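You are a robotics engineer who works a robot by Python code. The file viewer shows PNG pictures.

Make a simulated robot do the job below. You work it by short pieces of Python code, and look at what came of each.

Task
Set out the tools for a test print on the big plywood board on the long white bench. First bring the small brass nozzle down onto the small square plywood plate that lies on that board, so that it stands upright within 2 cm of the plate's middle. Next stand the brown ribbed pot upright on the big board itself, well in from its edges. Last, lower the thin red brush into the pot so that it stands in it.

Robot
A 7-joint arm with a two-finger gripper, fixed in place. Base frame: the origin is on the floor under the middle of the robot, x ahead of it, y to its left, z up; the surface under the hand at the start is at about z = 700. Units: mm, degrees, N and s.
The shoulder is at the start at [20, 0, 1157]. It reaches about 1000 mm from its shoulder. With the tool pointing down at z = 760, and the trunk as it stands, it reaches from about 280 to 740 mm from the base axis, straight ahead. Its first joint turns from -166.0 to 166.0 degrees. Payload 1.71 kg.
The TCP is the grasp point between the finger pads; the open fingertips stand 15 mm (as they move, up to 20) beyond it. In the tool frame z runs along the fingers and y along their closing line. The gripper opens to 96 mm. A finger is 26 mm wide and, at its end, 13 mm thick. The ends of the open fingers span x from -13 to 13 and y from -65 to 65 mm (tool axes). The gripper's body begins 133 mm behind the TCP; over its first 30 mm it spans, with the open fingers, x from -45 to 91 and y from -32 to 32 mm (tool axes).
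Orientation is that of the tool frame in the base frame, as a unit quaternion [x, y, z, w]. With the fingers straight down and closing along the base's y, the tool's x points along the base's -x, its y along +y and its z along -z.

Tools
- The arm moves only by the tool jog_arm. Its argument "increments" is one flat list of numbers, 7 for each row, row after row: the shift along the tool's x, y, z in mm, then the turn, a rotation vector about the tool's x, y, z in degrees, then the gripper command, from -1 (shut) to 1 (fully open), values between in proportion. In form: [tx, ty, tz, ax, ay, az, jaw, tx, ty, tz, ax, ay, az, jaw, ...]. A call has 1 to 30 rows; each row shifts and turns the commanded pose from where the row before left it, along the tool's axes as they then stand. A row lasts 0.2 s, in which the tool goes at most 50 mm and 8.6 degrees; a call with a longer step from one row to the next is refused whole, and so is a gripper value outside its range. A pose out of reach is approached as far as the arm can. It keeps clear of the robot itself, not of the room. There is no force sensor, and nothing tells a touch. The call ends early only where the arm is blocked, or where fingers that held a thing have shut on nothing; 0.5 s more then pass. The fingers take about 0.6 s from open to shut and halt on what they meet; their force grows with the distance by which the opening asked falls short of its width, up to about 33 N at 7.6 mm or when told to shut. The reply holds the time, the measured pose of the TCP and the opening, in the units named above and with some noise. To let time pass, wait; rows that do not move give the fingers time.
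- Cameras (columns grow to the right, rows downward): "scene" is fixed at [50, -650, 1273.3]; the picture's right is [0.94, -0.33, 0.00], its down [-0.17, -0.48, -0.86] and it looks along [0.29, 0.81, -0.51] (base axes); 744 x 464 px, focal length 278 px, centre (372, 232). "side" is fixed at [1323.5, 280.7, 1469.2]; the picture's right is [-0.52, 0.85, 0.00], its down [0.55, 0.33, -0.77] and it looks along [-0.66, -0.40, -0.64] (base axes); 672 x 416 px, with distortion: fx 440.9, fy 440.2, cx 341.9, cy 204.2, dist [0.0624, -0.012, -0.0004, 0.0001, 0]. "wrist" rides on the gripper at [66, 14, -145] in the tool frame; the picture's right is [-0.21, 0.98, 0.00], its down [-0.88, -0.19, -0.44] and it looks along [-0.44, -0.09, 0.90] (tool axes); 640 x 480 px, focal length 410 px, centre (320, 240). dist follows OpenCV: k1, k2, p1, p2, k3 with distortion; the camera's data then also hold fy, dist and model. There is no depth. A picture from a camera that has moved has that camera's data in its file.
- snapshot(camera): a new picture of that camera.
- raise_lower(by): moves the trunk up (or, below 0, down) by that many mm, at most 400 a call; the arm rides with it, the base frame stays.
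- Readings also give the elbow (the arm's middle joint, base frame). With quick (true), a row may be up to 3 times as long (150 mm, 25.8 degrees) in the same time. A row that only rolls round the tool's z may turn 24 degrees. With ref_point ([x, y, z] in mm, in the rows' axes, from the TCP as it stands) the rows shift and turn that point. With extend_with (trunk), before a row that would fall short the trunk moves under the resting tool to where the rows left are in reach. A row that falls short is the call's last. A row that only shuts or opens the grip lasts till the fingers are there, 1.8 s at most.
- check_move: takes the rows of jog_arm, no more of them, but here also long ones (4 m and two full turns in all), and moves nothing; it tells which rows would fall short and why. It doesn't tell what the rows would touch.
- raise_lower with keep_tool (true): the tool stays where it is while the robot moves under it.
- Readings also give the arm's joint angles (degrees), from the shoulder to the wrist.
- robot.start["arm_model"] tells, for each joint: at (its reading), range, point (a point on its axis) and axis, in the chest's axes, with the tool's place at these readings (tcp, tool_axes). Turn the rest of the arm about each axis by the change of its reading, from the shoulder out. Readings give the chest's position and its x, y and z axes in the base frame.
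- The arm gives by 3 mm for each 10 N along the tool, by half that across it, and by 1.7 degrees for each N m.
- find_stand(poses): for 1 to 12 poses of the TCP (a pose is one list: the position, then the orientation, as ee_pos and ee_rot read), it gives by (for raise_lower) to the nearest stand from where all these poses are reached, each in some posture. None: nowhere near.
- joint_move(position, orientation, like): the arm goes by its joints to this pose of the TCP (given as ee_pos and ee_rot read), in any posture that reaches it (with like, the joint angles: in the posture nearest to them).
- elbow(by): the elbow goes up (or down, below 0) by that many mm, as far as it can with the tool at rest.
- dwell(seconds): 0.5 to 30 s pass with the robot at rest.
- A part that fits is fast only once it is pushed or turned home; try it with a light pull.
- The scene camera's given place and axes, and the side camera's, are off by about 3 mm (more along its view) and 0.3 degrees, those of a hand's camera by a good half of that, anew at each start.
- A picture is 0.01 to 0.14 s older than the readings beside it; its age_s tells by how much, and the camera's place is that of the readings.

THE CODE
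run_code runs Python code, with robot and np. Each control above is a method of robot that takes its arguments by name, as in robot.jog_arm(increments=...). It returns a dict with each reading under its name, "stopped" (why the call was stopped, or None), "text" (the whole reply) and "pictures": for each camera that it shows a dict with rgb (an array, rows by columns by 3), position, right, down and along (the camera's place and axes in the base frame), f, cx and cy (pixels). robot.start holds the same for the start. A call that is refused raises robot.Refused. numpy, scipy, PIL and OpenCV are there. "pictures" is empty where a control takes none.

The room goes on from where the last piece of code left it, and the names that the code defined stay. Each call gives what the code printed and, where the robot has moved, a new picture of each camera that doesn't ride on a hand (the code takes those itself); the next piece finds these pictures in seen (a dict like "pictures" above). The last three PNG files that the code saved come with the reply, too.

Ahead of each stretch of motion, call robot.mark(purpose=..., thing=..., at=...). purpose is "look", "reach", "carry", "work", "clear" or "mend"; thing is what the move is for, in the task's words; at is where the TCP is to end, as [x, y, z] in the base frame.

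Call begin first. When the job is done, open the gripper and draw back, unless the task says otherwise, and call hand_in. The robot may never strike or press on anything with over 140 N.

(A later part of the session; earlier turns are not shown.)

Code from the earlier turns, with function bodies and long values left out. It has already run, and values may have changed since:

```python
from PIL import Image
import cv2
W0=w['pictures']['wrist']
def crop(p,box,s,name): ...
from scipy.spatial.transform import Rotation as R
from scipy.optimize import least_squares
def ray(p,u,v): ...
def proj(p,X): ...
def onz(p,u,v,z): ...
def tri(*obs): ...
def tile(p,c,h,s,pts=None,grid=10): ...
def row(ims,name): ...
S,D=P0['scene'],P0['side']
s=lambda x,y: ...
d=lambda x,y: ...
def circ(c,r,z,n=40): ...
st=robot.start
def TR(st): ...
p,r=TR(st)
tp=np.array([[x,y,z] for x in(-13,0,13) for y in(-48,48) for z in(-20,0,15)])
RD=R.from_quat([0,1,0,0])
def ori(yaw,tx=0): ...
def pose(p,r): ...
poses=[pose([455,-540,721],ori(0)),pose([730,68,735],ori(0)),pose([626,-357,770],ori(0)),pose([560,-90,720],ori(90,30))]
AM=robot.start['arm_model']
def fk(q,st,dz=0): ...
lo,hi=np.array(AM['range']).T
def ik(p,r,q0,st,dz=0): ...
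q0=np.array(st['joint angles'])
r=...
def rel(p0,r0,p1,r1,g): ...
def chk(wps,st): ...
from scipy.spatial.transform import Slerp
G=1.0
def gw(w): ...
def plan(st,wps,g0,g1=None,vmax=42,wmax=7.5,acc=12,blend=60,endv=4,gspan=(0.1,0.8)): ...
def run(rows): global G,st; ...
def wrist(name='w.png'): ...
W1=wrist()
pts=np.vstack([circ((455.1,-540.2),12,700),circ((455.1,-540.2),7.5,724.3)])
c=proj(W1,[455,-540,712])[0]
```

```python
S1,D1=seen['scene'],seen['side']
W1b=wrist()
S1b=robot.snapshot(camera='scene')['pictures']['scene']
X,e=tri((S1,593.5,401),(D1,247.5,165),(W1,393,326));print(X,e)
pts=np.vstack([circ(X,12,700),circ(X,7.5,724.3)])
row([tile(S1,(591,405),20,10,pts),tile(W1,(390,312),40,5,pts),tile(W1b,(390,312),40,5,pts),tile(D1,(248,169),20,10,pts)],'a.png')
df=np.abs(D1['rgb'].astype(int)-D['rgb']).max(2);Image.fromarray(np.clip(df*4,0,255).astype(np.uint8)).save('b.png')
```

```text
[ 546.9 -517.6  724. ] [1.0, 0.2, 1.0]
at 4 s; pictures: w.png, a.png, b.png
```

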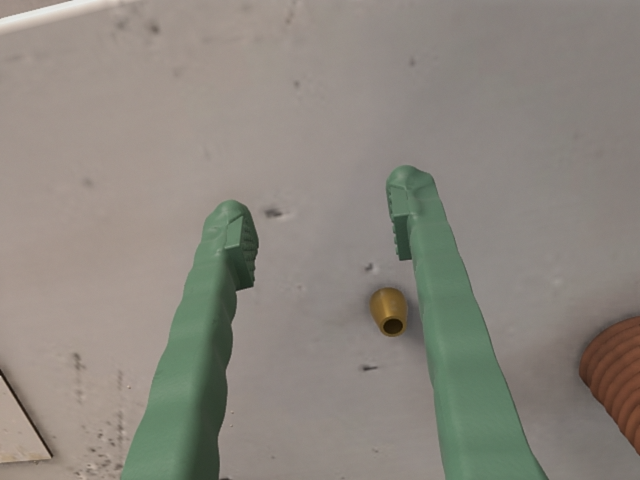

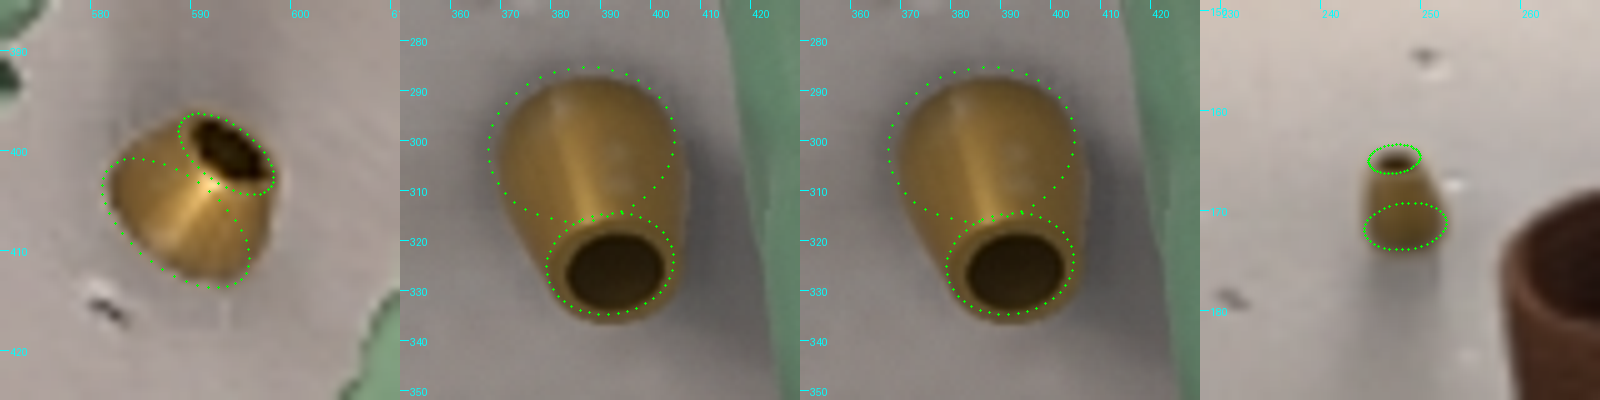

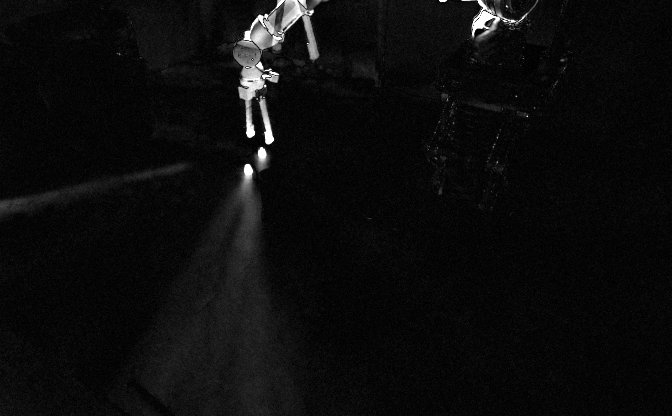

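```python
print(onz(W1,392.8,326,724))
N=np.array([547.5,-517.2])
print(chk([([*N,775],ori(0)),([*N,724],ori(0))],st))
print(robot.find_stand(poses=[pose([*N,724],ori(0))])['text'])
def oriy(yaw,lean):return R.from_euler('z',yaw,degrees=True)*R.from_euler('y',-lean,degrees=True)*RD
for yaw,lean in[(0,5),(0,8),(-20,4),(-30,4),(-30,6)]:
    Q=oriy(yaw,lean);print(yaw,lean,Q.apply([0,0,1]).round(2),chk([([*N,775],Q),([*N,724],Q),([*N,780],Q)],st))
print(fk(np.array(st['joint angles']),st)[0])
```

```text
[ 547.99276696 -517.22013961  724.        ]
would fall short: row 1, 2 (row 1: the arm is stretched; short by 6.0 mm and 0.0 degrees; the last pose is in reach with the trunk moved by -100.0 mm; with extend_with the robot looks for a place from which the rows are in reach)
by: None
0 5 [ 0.09  0.   -1.  ] every row is in reach
0 8 [ 0.14  0.   -0.99] every row is in reach
-20 4 [ 0.07 -0.02 -1.  ] every row is in reach
-30 4 [ 0.06 -0.03 -1.  ] every row is in reach
-30 6 [ 0.09 -0.05 -0.99] every row is in reach
[ 440.40449822 -539.88731893  782.66325635]
at 4 s; pictures: scene, side
```

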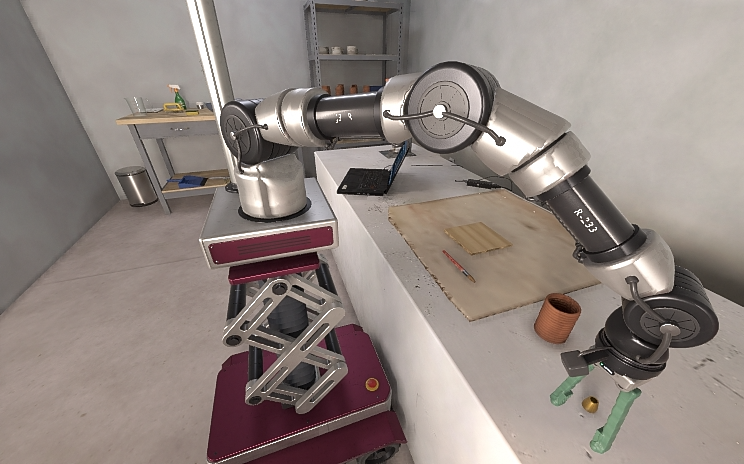

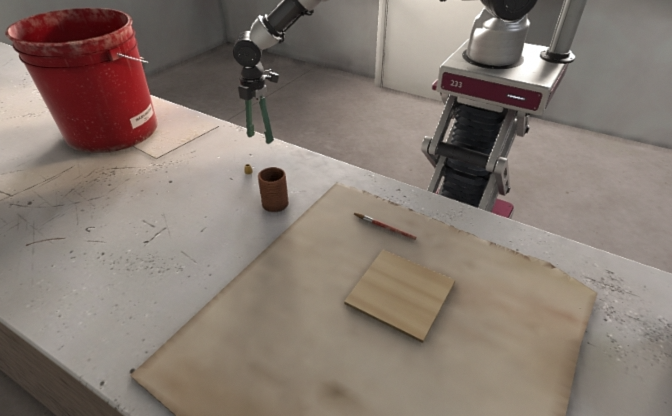

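```python
QN=oriy(0,8)
tipN=np.array([547.8,-517.2,705.0]);PN=tipN-QN.apply([0,0,20])
robot.mark(purpose='reach',thing='small brass nozzle',at=PN.round().tolist())
run(plan(st,[(PN+[0,0,36],QN)],G))
W2=wrist()
pts=np.vstack([circ(tipN,12,700),circ(tipN,7.5,724.3)])
c=proj(W2,[*tipN[:2],712])[0]
row([tile(W2,c,120,4,pts,20)],'a.png');print(PN)
```

```text
7 rows None [545.4, -517.6, 760.0] [0.0, 0.998, 0.003, 0.067] 55.8 [48.1, 80.7, 1.4, 44.0, 7.0, 49.9, -52.3] [19.2, -0.2, 1156.3]
[ 545.01653798 -517.2         724.80536137]
at 6 s; pictures: scene, side, w.png, a.png
```

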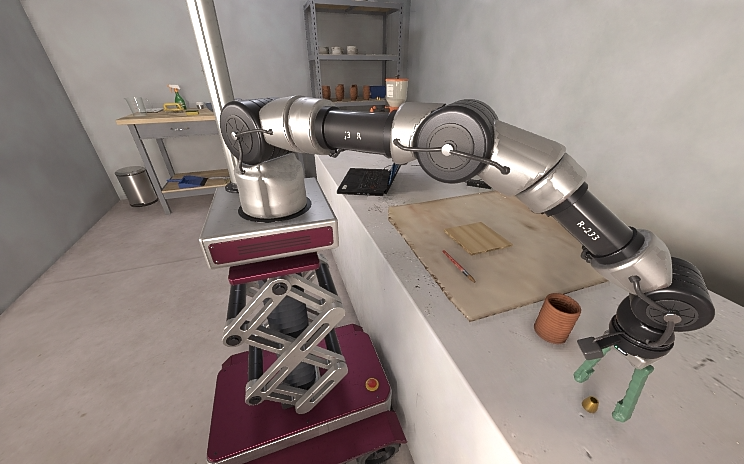

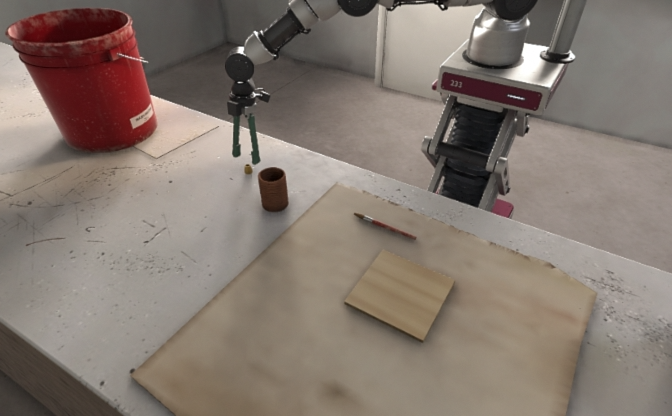

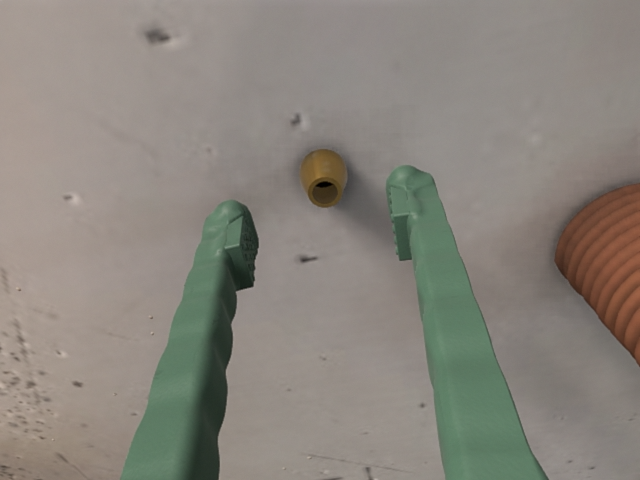

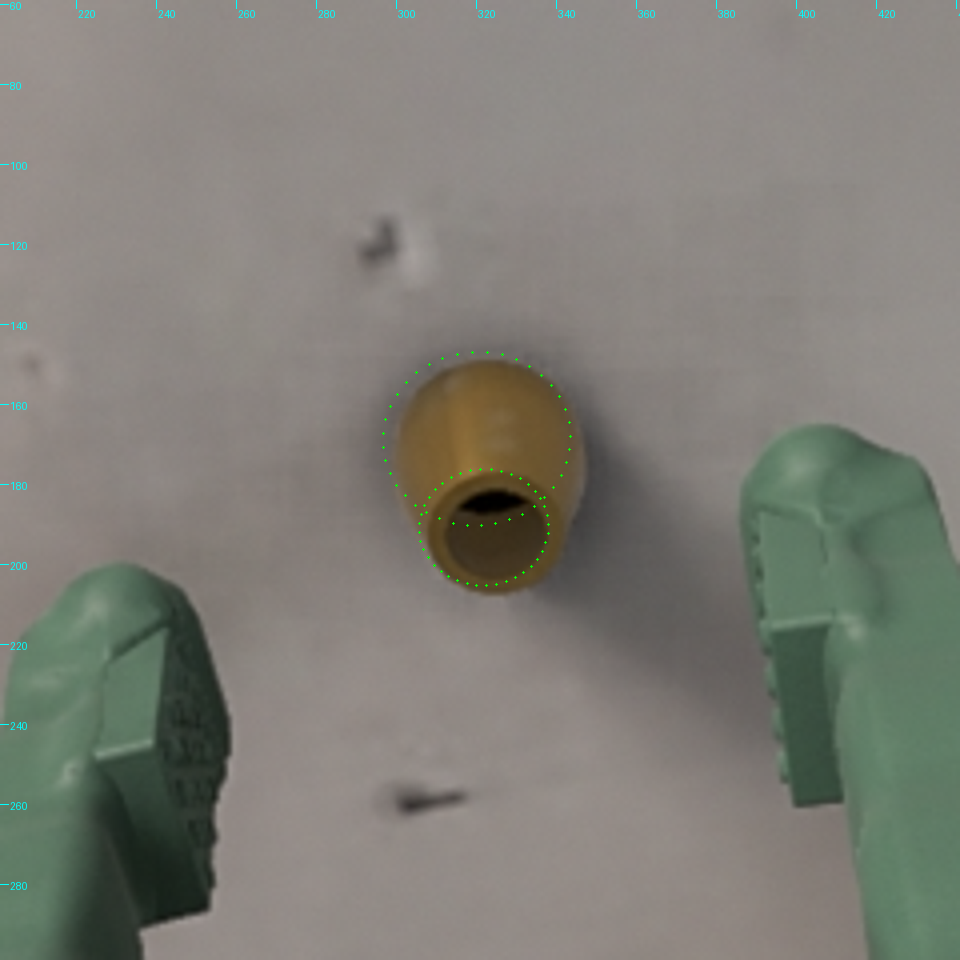

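```python
print(tri((W2,324.7,192.5),(W1,392.8,326)),onz(W2,324.7,192.5,724))
tipN=np.array([548.4,-516.5,705.0]);PN=tipN-QN.apply([0,0,20])
rows=plan(st,[(PN,QN)],G,vmax=20)
rows+=[[0,0,0,0,0,0,gw(17)]]
run(rows)
stN=st
W3=wrist()
row([tile(W3,(320,220),100,4,None,20)],'a.png')
```

```text
(array([ 551.2, -516.7,  719.8]), [0.3, 0.3]) [ 548.91593631 -516.13512944  724.        ]
5 rows None [545.6, -515.5, 724.4] [-0.001, 0.998, -0.001, 0.071] 19.9 [48.0, 84.6, 1.5, 41.6, 6.9, 47.8, -52.5] [19.2, -0.3, 1156.3]
at 7 s; pictures: scene, side, w.png, a.png
```

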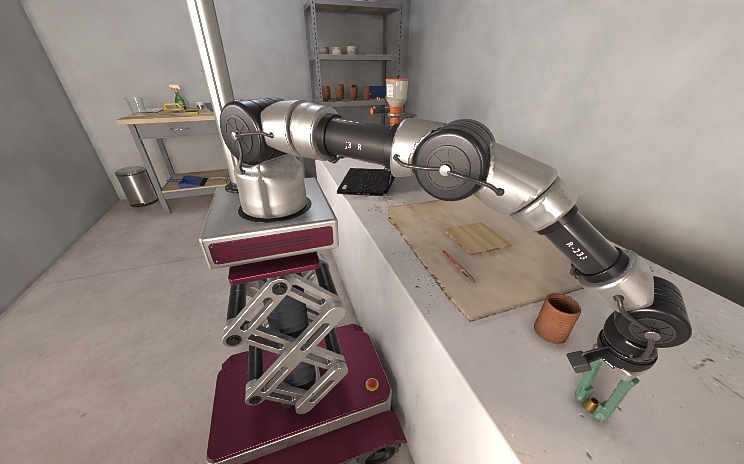

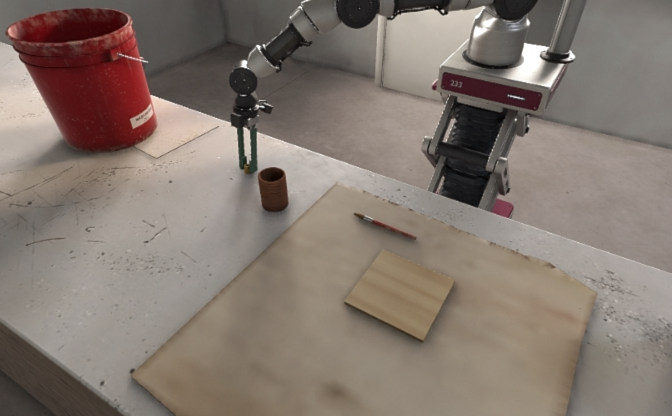

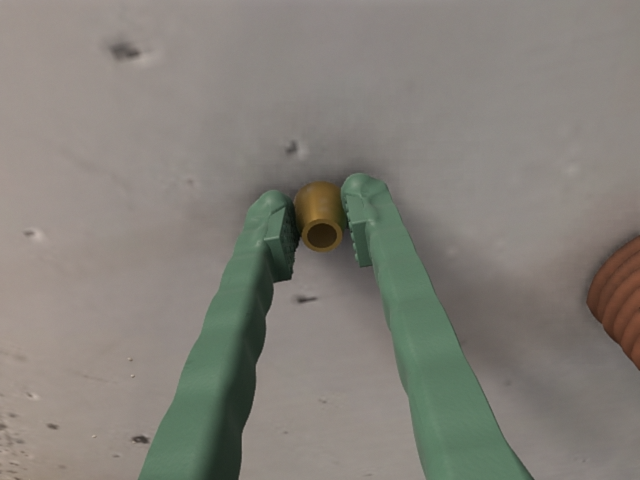

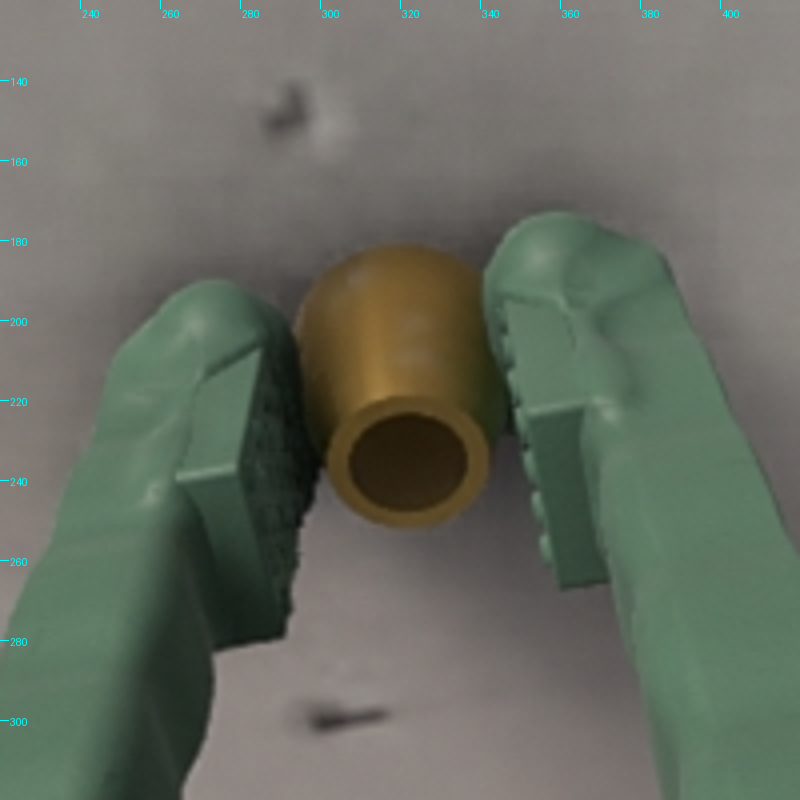

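```python
PL=np.array([730.3,68.5]);off=PN-[*tipN[:2],700]
PP=np.array([*PL,714])+off
robot.mark(purpose='carry',thing='small brass nozzle',at=PP.round().tolist())
run(plan(st,[([540,-508,875],QN),([PP[0]-5,PP[1]-15,835],QN),(PP+[0,0,30],QN)],G,blend=80))
W4=wrist()
pts=np.array([[639.4,-21.9,713.6],[820.1,-20.3,713.7],[818.7,158.3,714.1],[643.1,157.7,713.1],[*PL,713.6]])
row([tile(W4,(320,240),320,2,pts,40)],'a.png')
```

```text
24 rows None [728.7, 67.4, 768.8] [0.004, 0.997, 0.0, 0.072] 19.9 [-10.0, 71.8, -8.2, 64.1, 11.0, 35.7, -0.1] [19.4, -0.1, 1155.9]
at 12 s; pictures: scene, side, w.png, a.png
```

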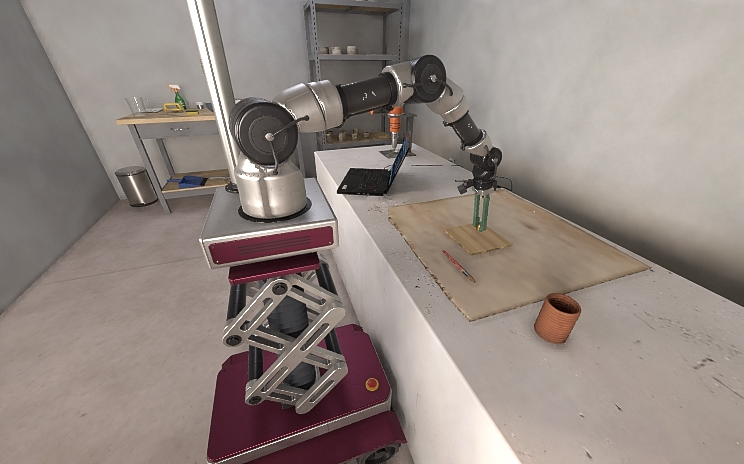

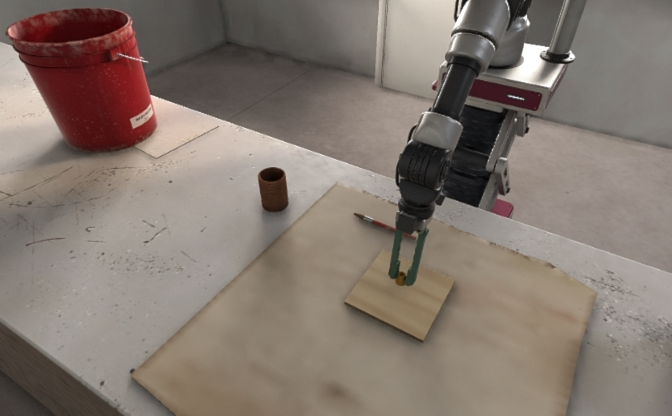

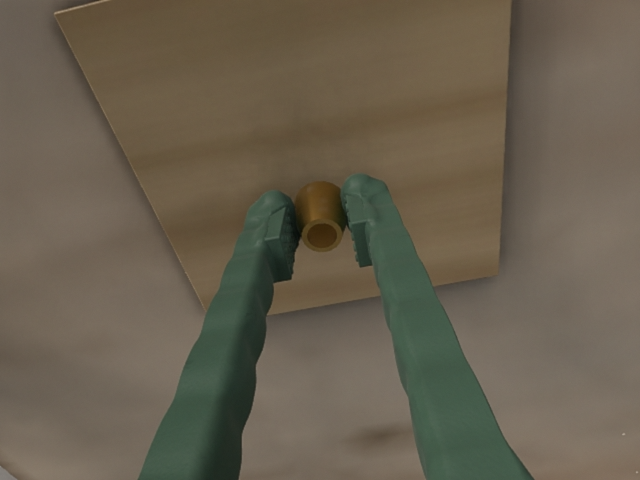

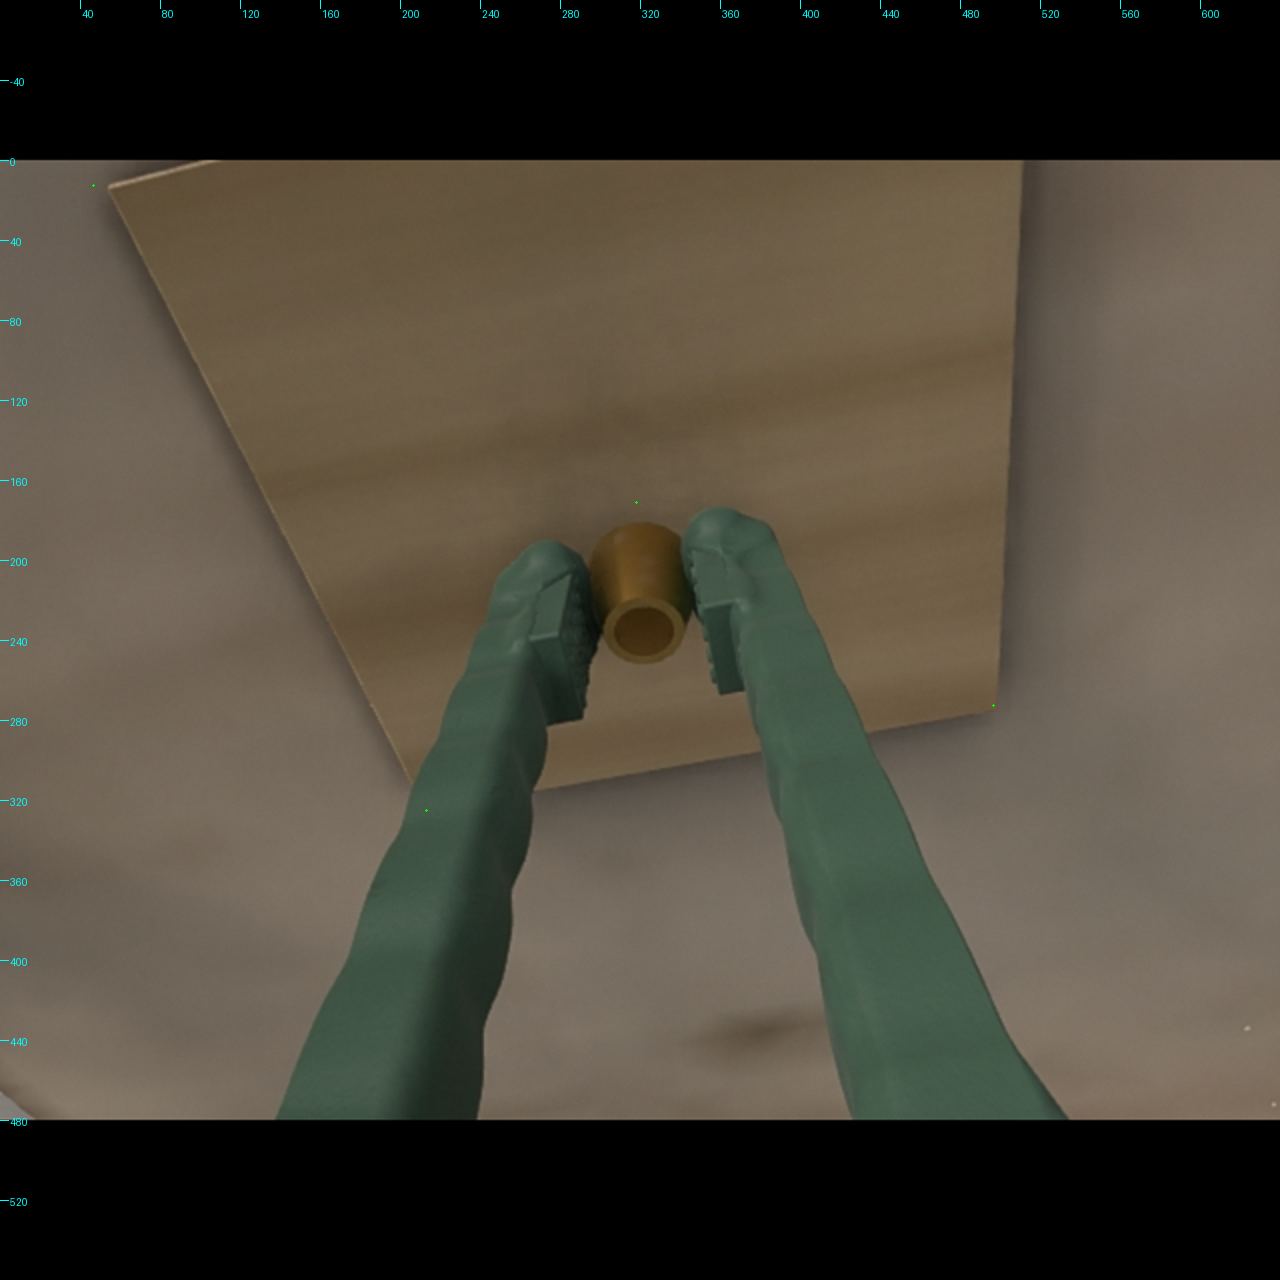

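```python
print('A',tri((W4,54.5,14.5),(W0,614,177.5)),tri((W4,54.5,14.5),(W0,614,177.5),d(768,596),s(408,333)))
print('C',tri((W4,498.5,274),s(443,208),d(967,1050)),tri((W4,498.5,274),d(967,1050)))
for z in(711,713,715):
    a,c=onz(W4,54.5,14.5,z),onz(W4,498.5,274,z);print(z,a.round(1),c.round(1),(a+c)/2,c-a,onz(W4,511,2,z).round(1),onz(W4,204,308,z).round(1))
```

```text
A (array([641.2, -22.3, 708.7]), [0.8, 0.8]) (array([640.6, -21. , 713.2]), [1.3, 3.7, 2.7, 2.4])
C (array([819. , 158.6, 714.4]), [0.6, 1.1, 0.7]) (array([818.8, 159. , 715.1]), [0.1, 0.1])
711 [640.5 -20.7 711. ] [822.7 160.6 711. ] [731.60895408  69.9418025  711.        ] [182.23315621 181.37384736   0.        ] [675.7 161.  711. ] [806.9 -22.  711. ]
713 [640.5 -19.7 713. ] [820.8 159.8 713. ] [730.6869116   70.07022783 713.        ] [180.32395604 179.4736499    0.        ] [675.4 160.2 713. ] [805.2 -20.9 713. ]
715 [640.6 -18.6 715. ] [819. 159. 715.] [729.76486913  70.19865315 715.        ] [178.41475587 177.57345244   0.        ] [675.1 159.4 715. ] [803.4 -19.8 715. ]
at 12 s; pictures: none, as the robot has not moved
```

```python
PL=np.array([730.5,69.8]);PP=np.array([PL[0]-3,PL[1],736.8])
robot.mark(purpose='carry',thing='small brass nozzle',at=PP.round().tolist())
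run(plan(st,[(PP,QN)],G,vmax=12,acc=8,endv=2))
W5=wrist('w5.png')
robot.mark(purpose='clear',thing='small brass nozzle',at=(PP+[0,0,60]).round().tolist())
run([[0,0,0,0,0,0,gw(50)]])
W6=wrist()
pts=np.vstack([circ(PL,12,713),circ(PL,7.5,737.3)])
row([tile(W5,(320,220),100,3,pts,20),tile(W6,(320,220),100,3,pts,20)],'a.png')
```

```text
5 rows None [727.8, 70.5, 737.9] [-0.002, 0.998, 0.0, 0.07] 20.5 [-9.9, 75.4, -7.8, 61.3, 10.9, 34.9, -0.3] [18.7, -0.0, 1156.0]
1 rows None [728.1, 69.2, 735.5] [-0.003, 0.998, -0.002, 0.068] 50.4 [-10.0, 75.8, -8.0, 61.0, 10.8, 35.2, -0.1] [19.3, 0.1, 1155.9]
at 14 s; pictures: scene, side, w5.png, w.png, a.png
```

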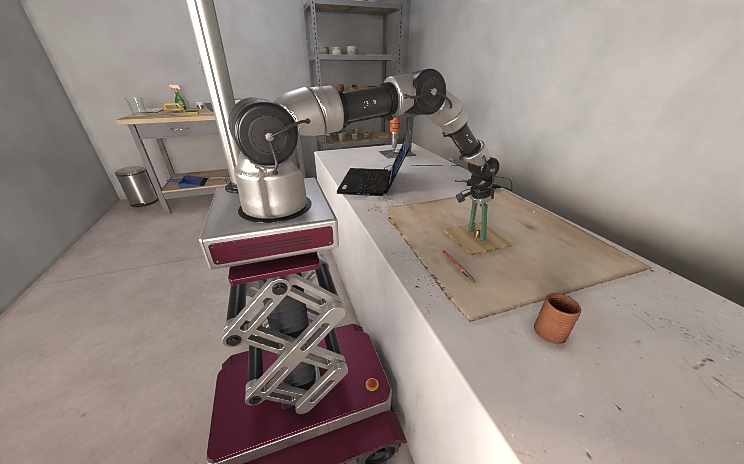

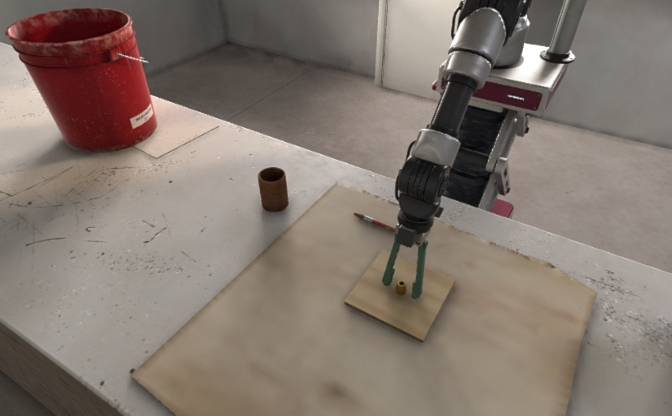

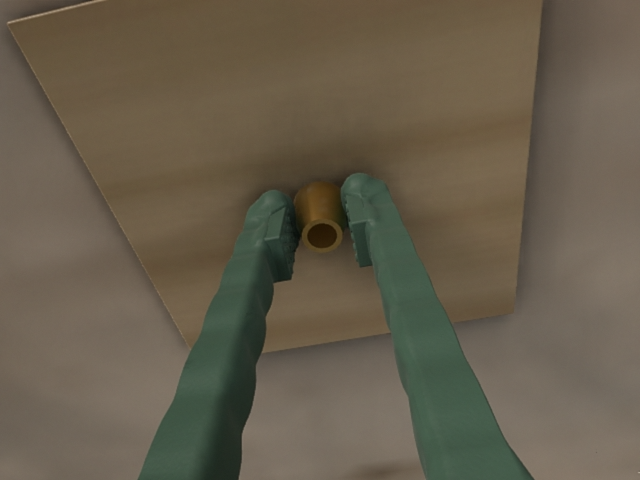

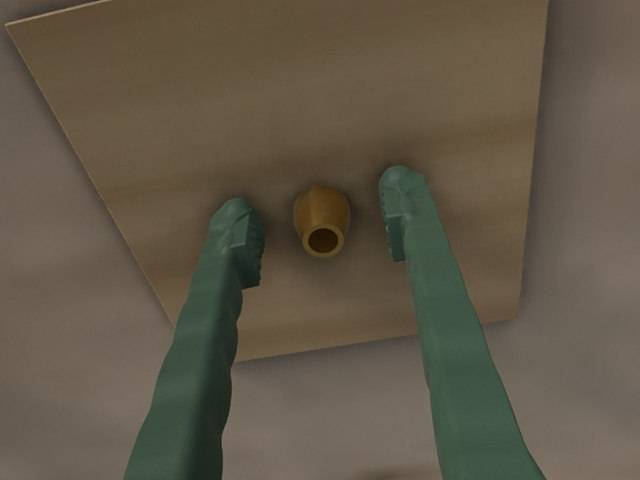

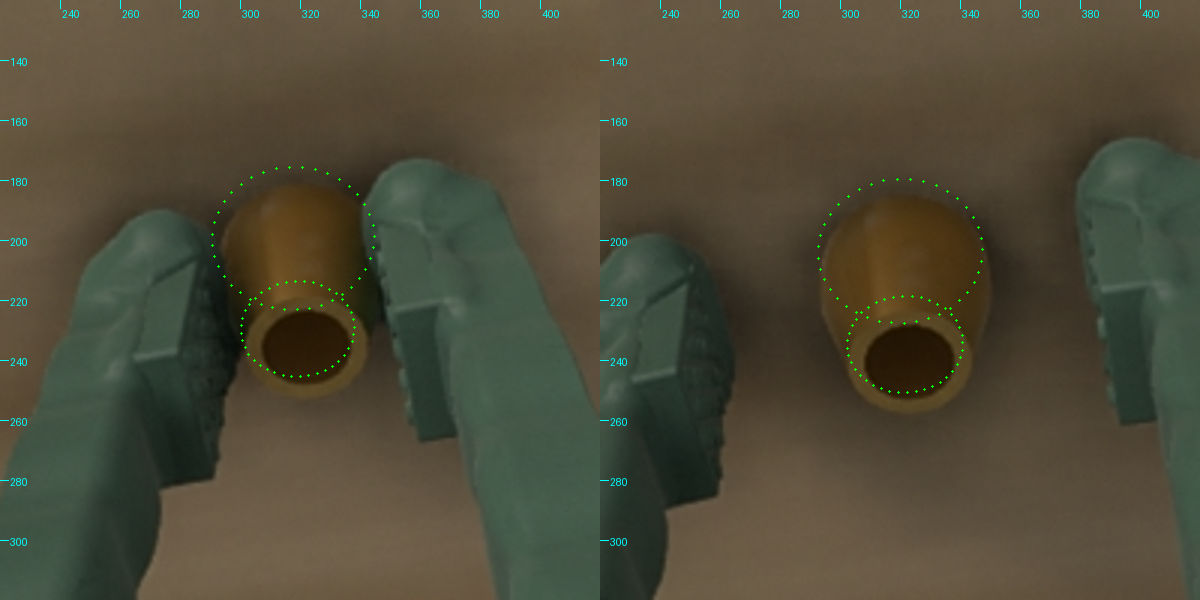

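```python
Q9=ori(90)
def oB(tx,yaw=0):return R.from_euler('z',yaw,degrees=True)*ori(90,tx)
base=[([725,65,800],QN),([626,-357,860],Q9),([626,-357,772],Q9),([690,-110,800],Q9),([690,-110,777],Q9),([690,-110,850],Q9),([560,-90,780],oB(10)),([560,-90,726],oB(10)),([560,-90,850],oB(10))]
for yaw in(0,25,45):
    print(yaw,chk(base+[([690,-130,950],oB(-65,yaw)),([690,-130,830],oB(-60,yaw))],st))
q=np.array(st['joint angles'])
for P,Q in base+[([690,-130,950],oB(-65,25)),([690,-130,830],oB(-60,25))]:
    q,e=ik(np.array(P),Q,q,st);print(P,q,e)
```

```text
0 every row is in reach
25 every row is in reach
45 every row is in reach
[725, 65, 800] [-9.4 71.6 -8.3 60.1 10.5 41.  -0.2] 0.0
[626, -357, 860] [  33.9   70.8    8.8   49.7   -9.6   60.  -116.1] 0.0
[626, -357, 772] [  33.5   80.3    8.4   44.4  -10.    55.9 -116.4] 0.0
[690, -110, 800] [ 12.3  72.3   6.8  57.7  -8.4  50.5 -94.9] 0.0
[690, -110, 777] [ 12.2  74.8   6.7  56.2  -8.5  49.4 -94.9] 0.0
[690, -110, 850] [ 12.6  67.2   7.1  59.8  -8.1  53.5 -94.9] 0.0
[560, -90, 780] [  23.7   62.1   14.4   92.3   -6.3   29.3 -100.9] 0.0
[560, -90, 726] [  23.1   68.7   13.5   88.9   -7.    26.2 -101.4] 0.0
[560, -90, 850] [  24.6   54.1   15.7   95.    -5.3   34.7 -100.5] 0.0
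[690, -130, 950] [-41.   76.9 -56.8  88.5 -26.4  23.9 -67.4] 0.0
[690, -130, 830] [-36.6  86.4 -51.3  81.3 -23.2  22.3 -63.9] 0.0
at 14 s; pictures: scene, side
```

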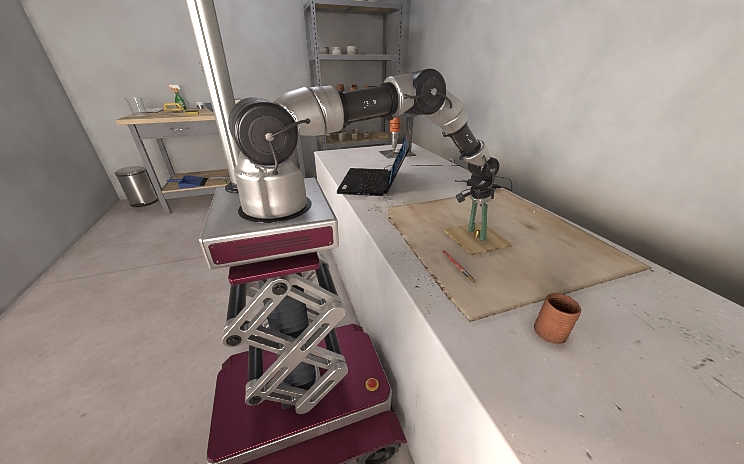

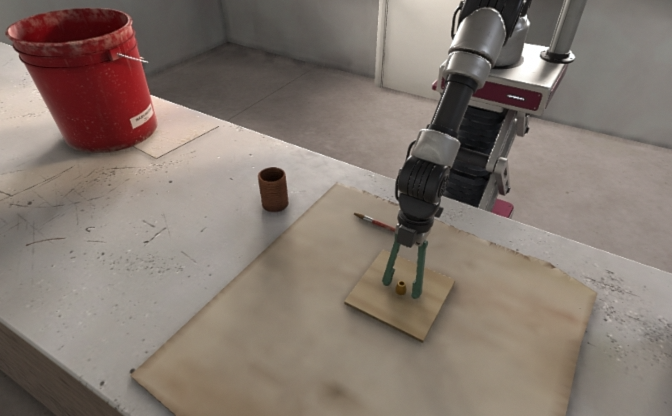

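```python
POT=np.array([626.5,-356.5])
robot.mark(purpose='reach',thing='brown ribbed pot',at=[626,-356,772])
run(plan(st,[([724,69,845],QN),([POT[0]+2,POT[1]+8,865],Q9),([*POT,836],Q9)],G,1.0,blend=55,gspan=(0.15,0.8)))
W7=wrist()
pts=np.vstack([circ(POT,35,700),circ(POT,35,798),circ(POT,29,798)])
row([tile(W7,(320,220),200,2,pts,20)],'a.png')
```

```text
20 rows None [624.7, -356.3, 836.2] [-0.707, 0.708, 0.003, 0.0] 95.0 [37.7, 69.7, 14.9, 56.1, -16.2, 55.3, -113.1] [19.5, 0.2, 1158.6]
at 19 s; pictures: scene, side, w.png, a.png
```

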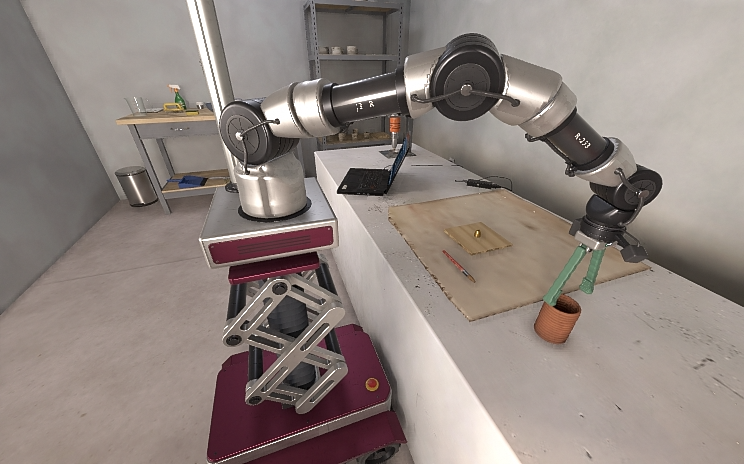

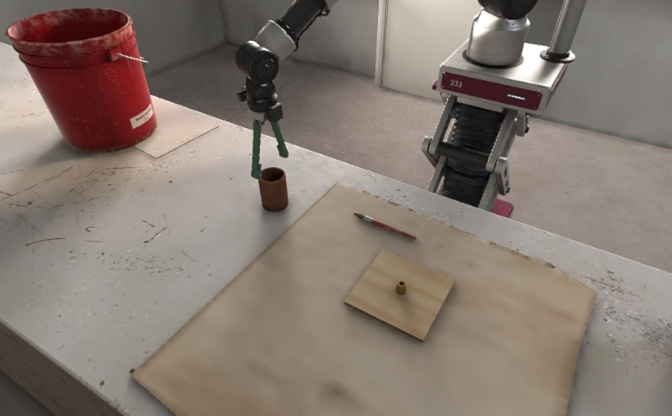

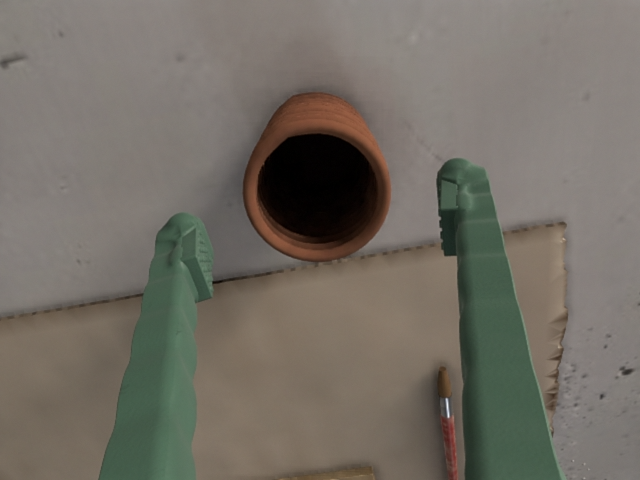

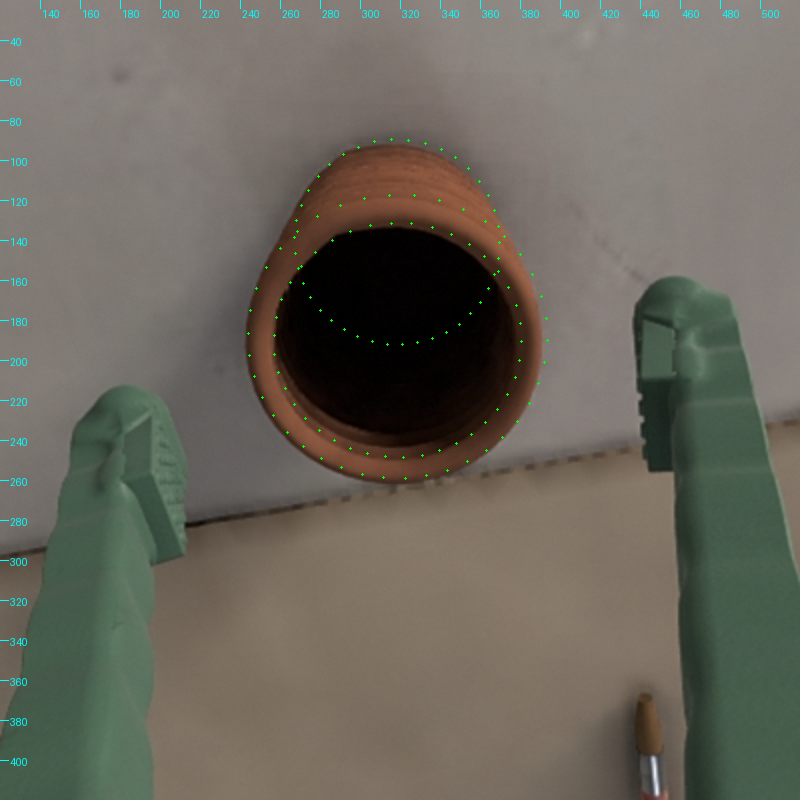

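```python
POT=np.array([627.2,-356.2])
rows=plan(st,[([*POT,770],Q9)],G,vmax=25)
rows+=[[0,0,0,0,0,0,gw(61)]]
run(rows);stP=st
W8=wrist()
```

```text
7 rows None [626.9, -355.9, 770.2] [-0.707, 0.707, -0.005, 0.001] 74.6 [36.8, 76.5, 14.0, 53.0, -17.1, 50.8, -112.7] [19.5, 0.2, 1158.6]
at 21 s; pictures: scene, side, w.png
```

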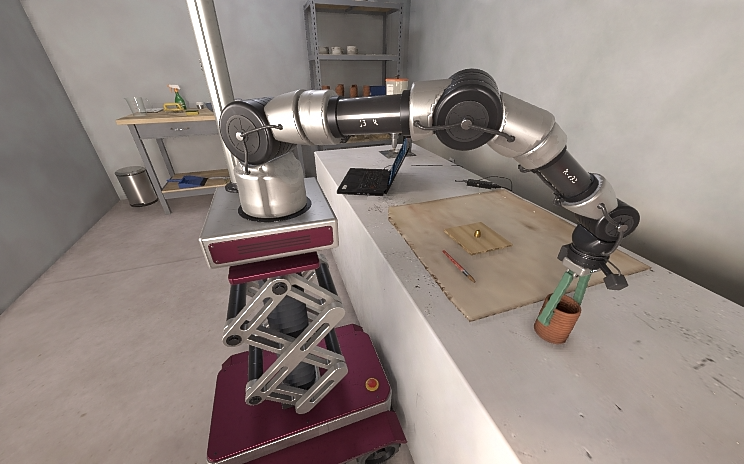

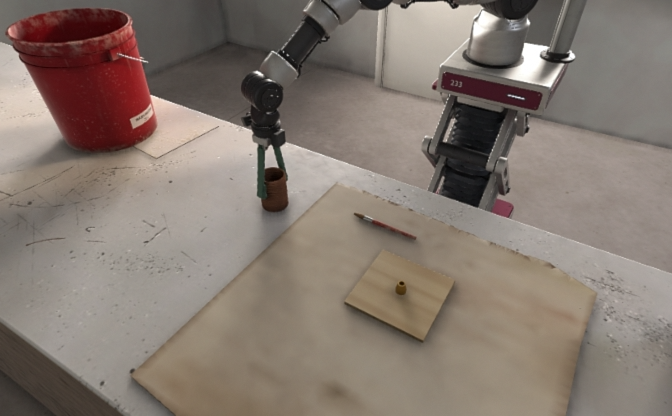

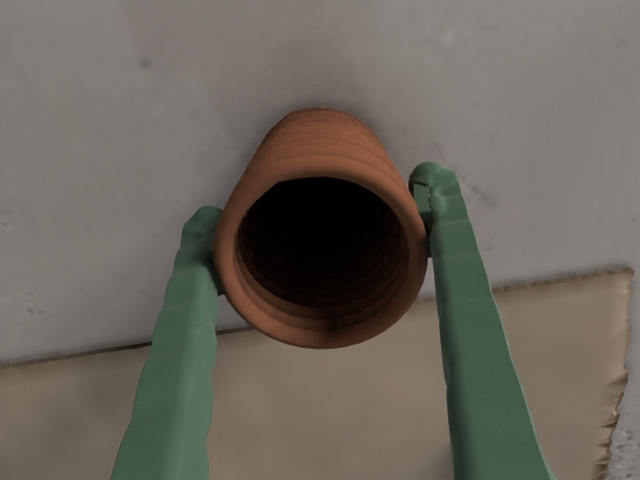

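```python
PT=np.array([700.,-100.])
robot.mark(purpose='carry',thing='brown ribbed pot',at=[700,-100,774])
run(plan(st,[([POT[0],POT[1]+3,825],Q9),([PT[0],PT[1]-3,825],Q9),([*PT,790],Q9)],G,vmax=36,blend=45))
W9=wrist()
row([tile(W8,(320,230),140,2,None,20),tile(W9,(320,230),140,2,None,20)],'a.png')
print(tri((W7,565,224),(W8,633,269),(W0,412,68),s(398,602),d(536,262)))
```

```text
14 rows None [700.6, -101.1, 790.4] [-0.706, 0.708, 0.003, 0.001] 74.6 [14.8, 71.6, 13.1, 60.4, -15.9, 48.9, -90.0] [19.8, 0.2, 1158.6]
(array([ 458.8, -261. ,  702.8]), [0.9, 1.6, 0.5, 0.9, 0.6])
at 24 s; pictures: scene, side, w.png, a.png
```

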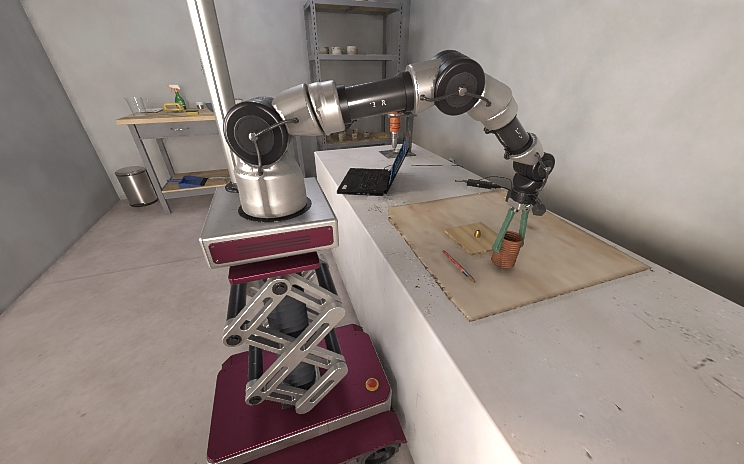

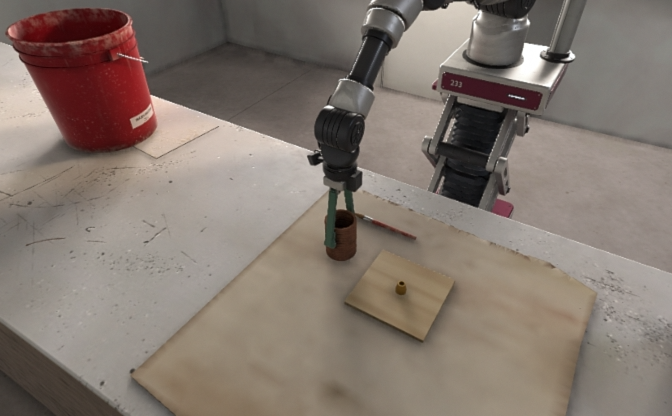

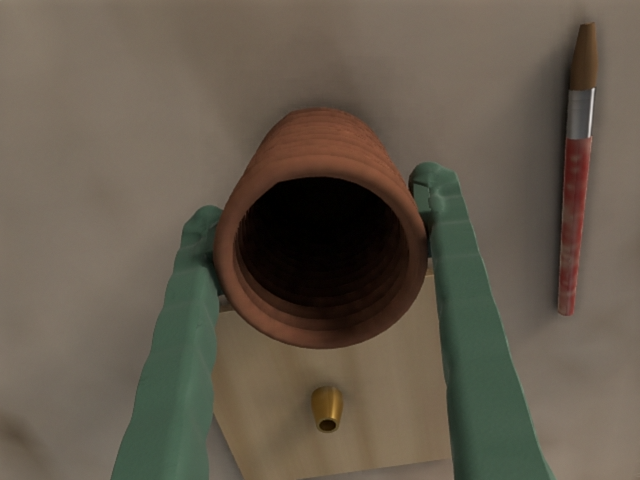

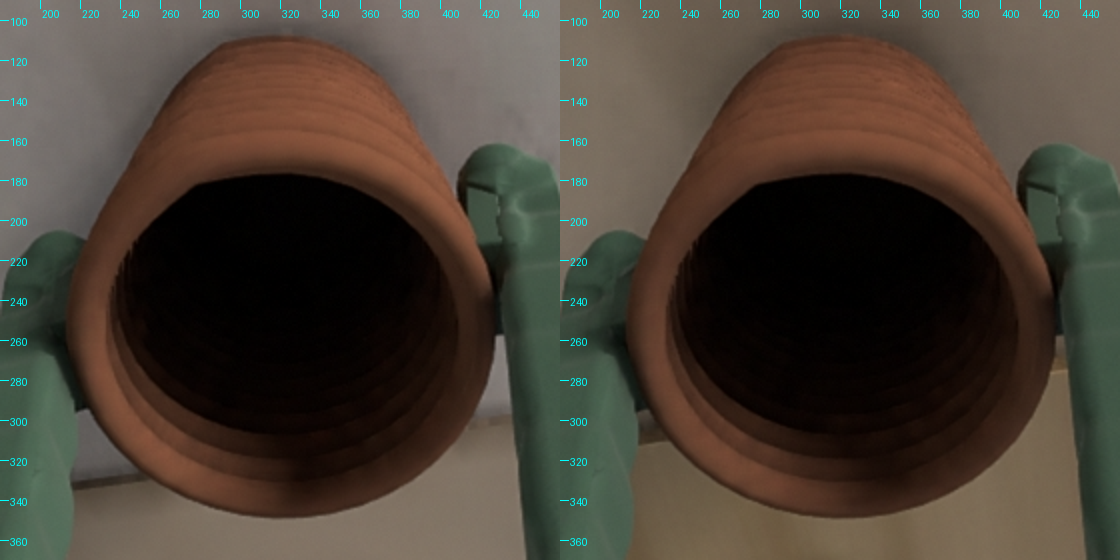

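```python
run(plan(st,[([*PT,773.3],Q9)],G,vmax=8,acc=5,endv=1.5))
W10=wrist('w5.png')
robot.mark(purpose='clear',thing='brown ribbed pot',at=[700,-100,845])
run([[0,0,0,0,0,0,1.0]])
W11=wrist()
print('tip',tri((W9,587.5,24),(W7,442.5,367),(W0,516.5,136.5),s(421,449),d(620,417)))
print('ferr',tri((W9,578.5,138),(W7,447,417),(W0,565.5,126)))
print('end',tri((W9,565.5,314),s(294,324),d(931,542)))
im=W11['rgb'].astype(float)/255
Image.fromarray((im**0.4*255).astype(np.uint8)).crop((200,140,440,360)).resize((960,880)).save('a.png')
```

```text
4 rows None [700.3, -99.7, 776.5] [0.708, -0.706, 0.002, 0.001] 74.6 [14.3, 72.9, 12.5, 60.3, -16.5, 47.4, -89.6] [19.2, 0.3, 1158.6]
1 rows None [699.5, -98.6, 772.2] [0.708, -0.706, 0.001, 0.002] 95.6 [14.2, 73.1, 12.5, 60.2, -16.5, 47.2, -89.5] [19.5, 0.2, 1158.5]
tip (array([ 560.9, -146.1,  711.3]), [1.3, 0.7, 1.0, 1.1, 0.8])
ferr (array([561.7, -89.2, 714.1]), [0.9, 1.4, 1.2])
end (array([561. ,  30.9, 710.3]), [0.8, 0.8, 0.2])
at 26 s; pictures: scene, side, w5.png, w.png, a.png
```

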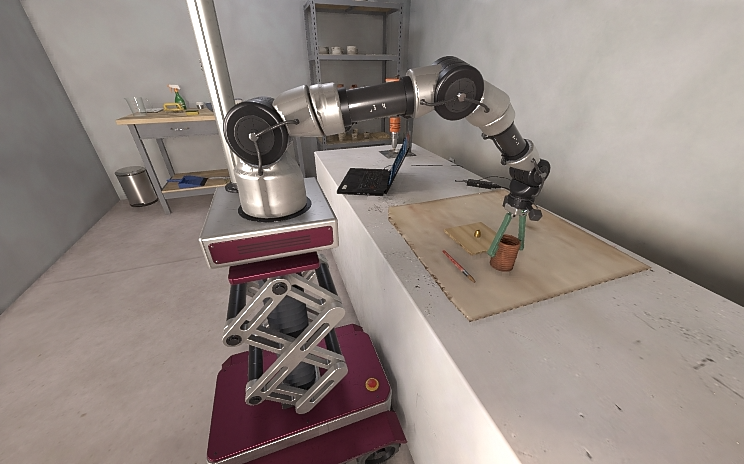

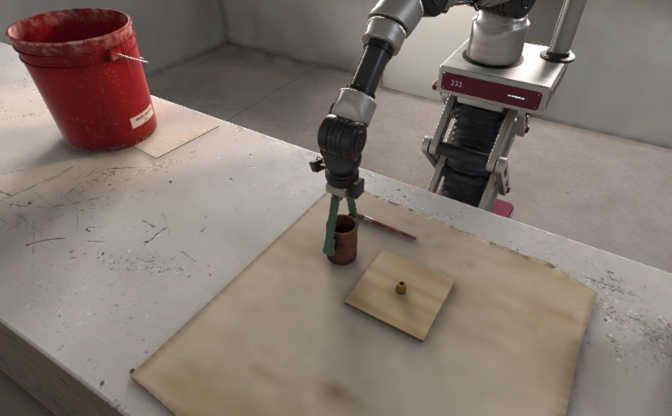

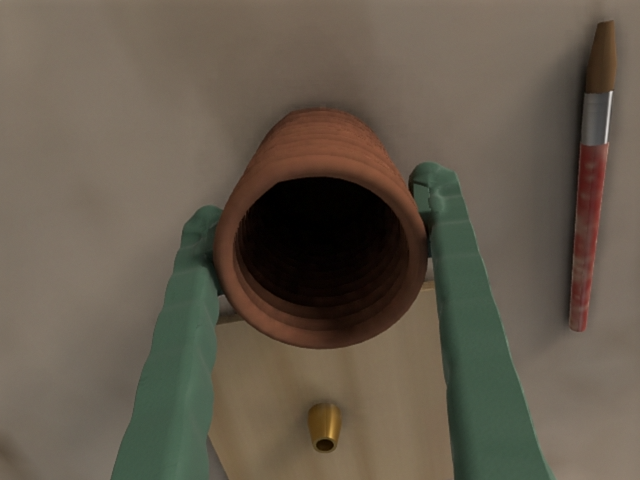

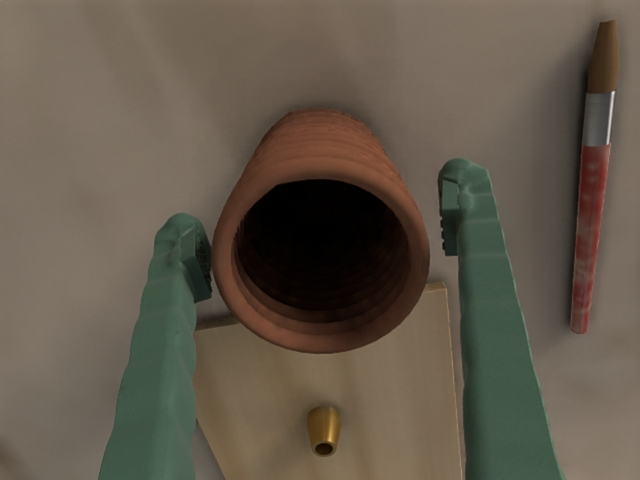

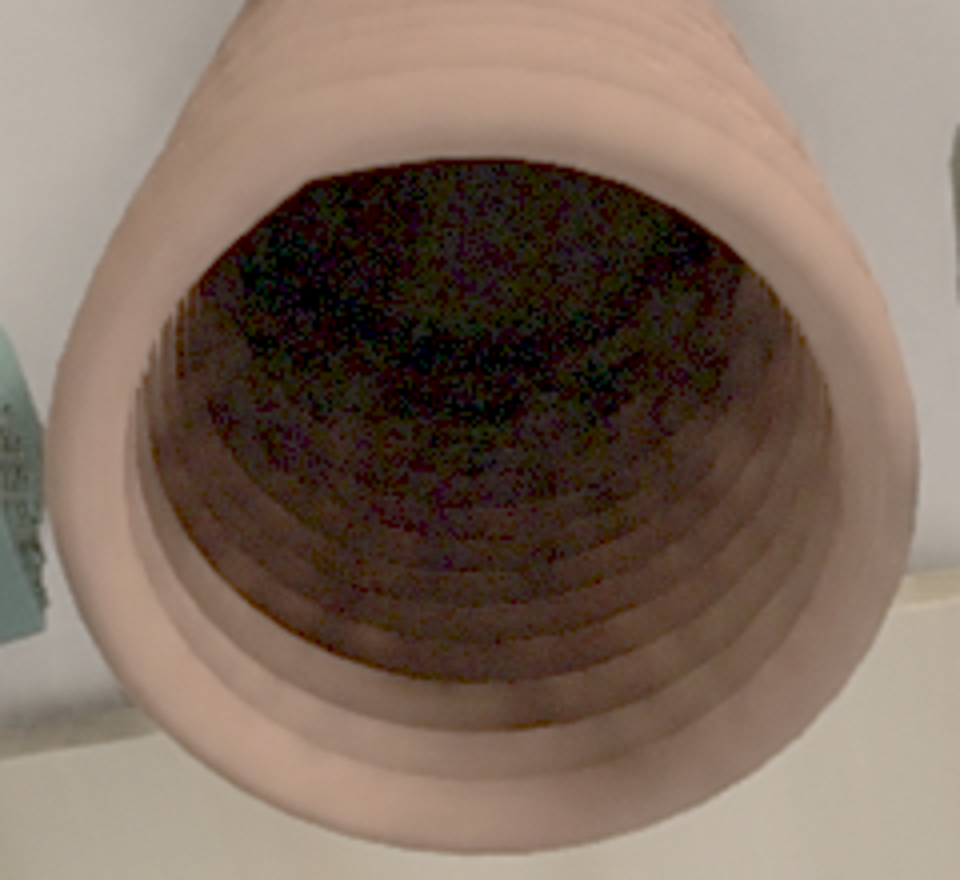

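```python
acc=np.mean([robot.snapshot(camera='wrist')['pictures']['wrist']['rgb'].astype(float) for _ in range(6)],0)
Wa=dict(W11);Wa['rgb']=np.clip(cv2.GaussianBlur(acc,(0,0),1.2)*14,0,255).astype(np.uint8)
# fit rim
inn=np.array([(480,159),(310,184),(205,275),(128,440),(200,645),(480,778),(760,690),(845,480),(750,262),(620,183)])/4+[200,140]
for z in(800,803):
    Q=np.array([onz(W11,u,v,z)[:2] for u,v in inn]);o=least_squares(lambda x:np.linalg.norm(Q-x[:2],axis=1)-x[2],[700,-100,28]);print(z,o.x.round(1),o.fun.round(1))
PC=o.x[:2]
row([tile(Wa,(320,230),120,3,None,20),tile(Wa,(320,230),120,3,np.vstack([circ(PC,28,712),circ(PC,28,803)]),20)],'a.png')
for v,(a,b) in[(95,(585,614)),(147,(582,610)),(230,(576,601)),(328,(571,588))]:
    print(onz(W11,a,v,711).round(1),onz(W11,b,v,711).round(1))
row([tile(W11,(590,100),50,6),tile(W11,(585,300),50,6)],'b.png')
```

```text
800 [699.7 -98.5  29.7] [-0.3  0.9  0.1  0.3 -0.6 -0.5  1.2 -0.2 -0.5 -0.5]
803 [ 699.3 -100.2   28.9] [-0.3  0.9  0.1  0.3 -0.6 -0.5  1.1 -0.2 -0.5 -0.4]
[ 567.2 -114.8  711. ] [ 553.6 -112.   711. ]
[566.8 -89.2 711. ] [552.9 -86.3 711. ]
[566.8 -41.8 711. ] [553.2 -39.  711. ]
[565.4  27.9 711. ] [555.   30.1 711. ]
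at 26 s; pictures: a.png, b.png
```

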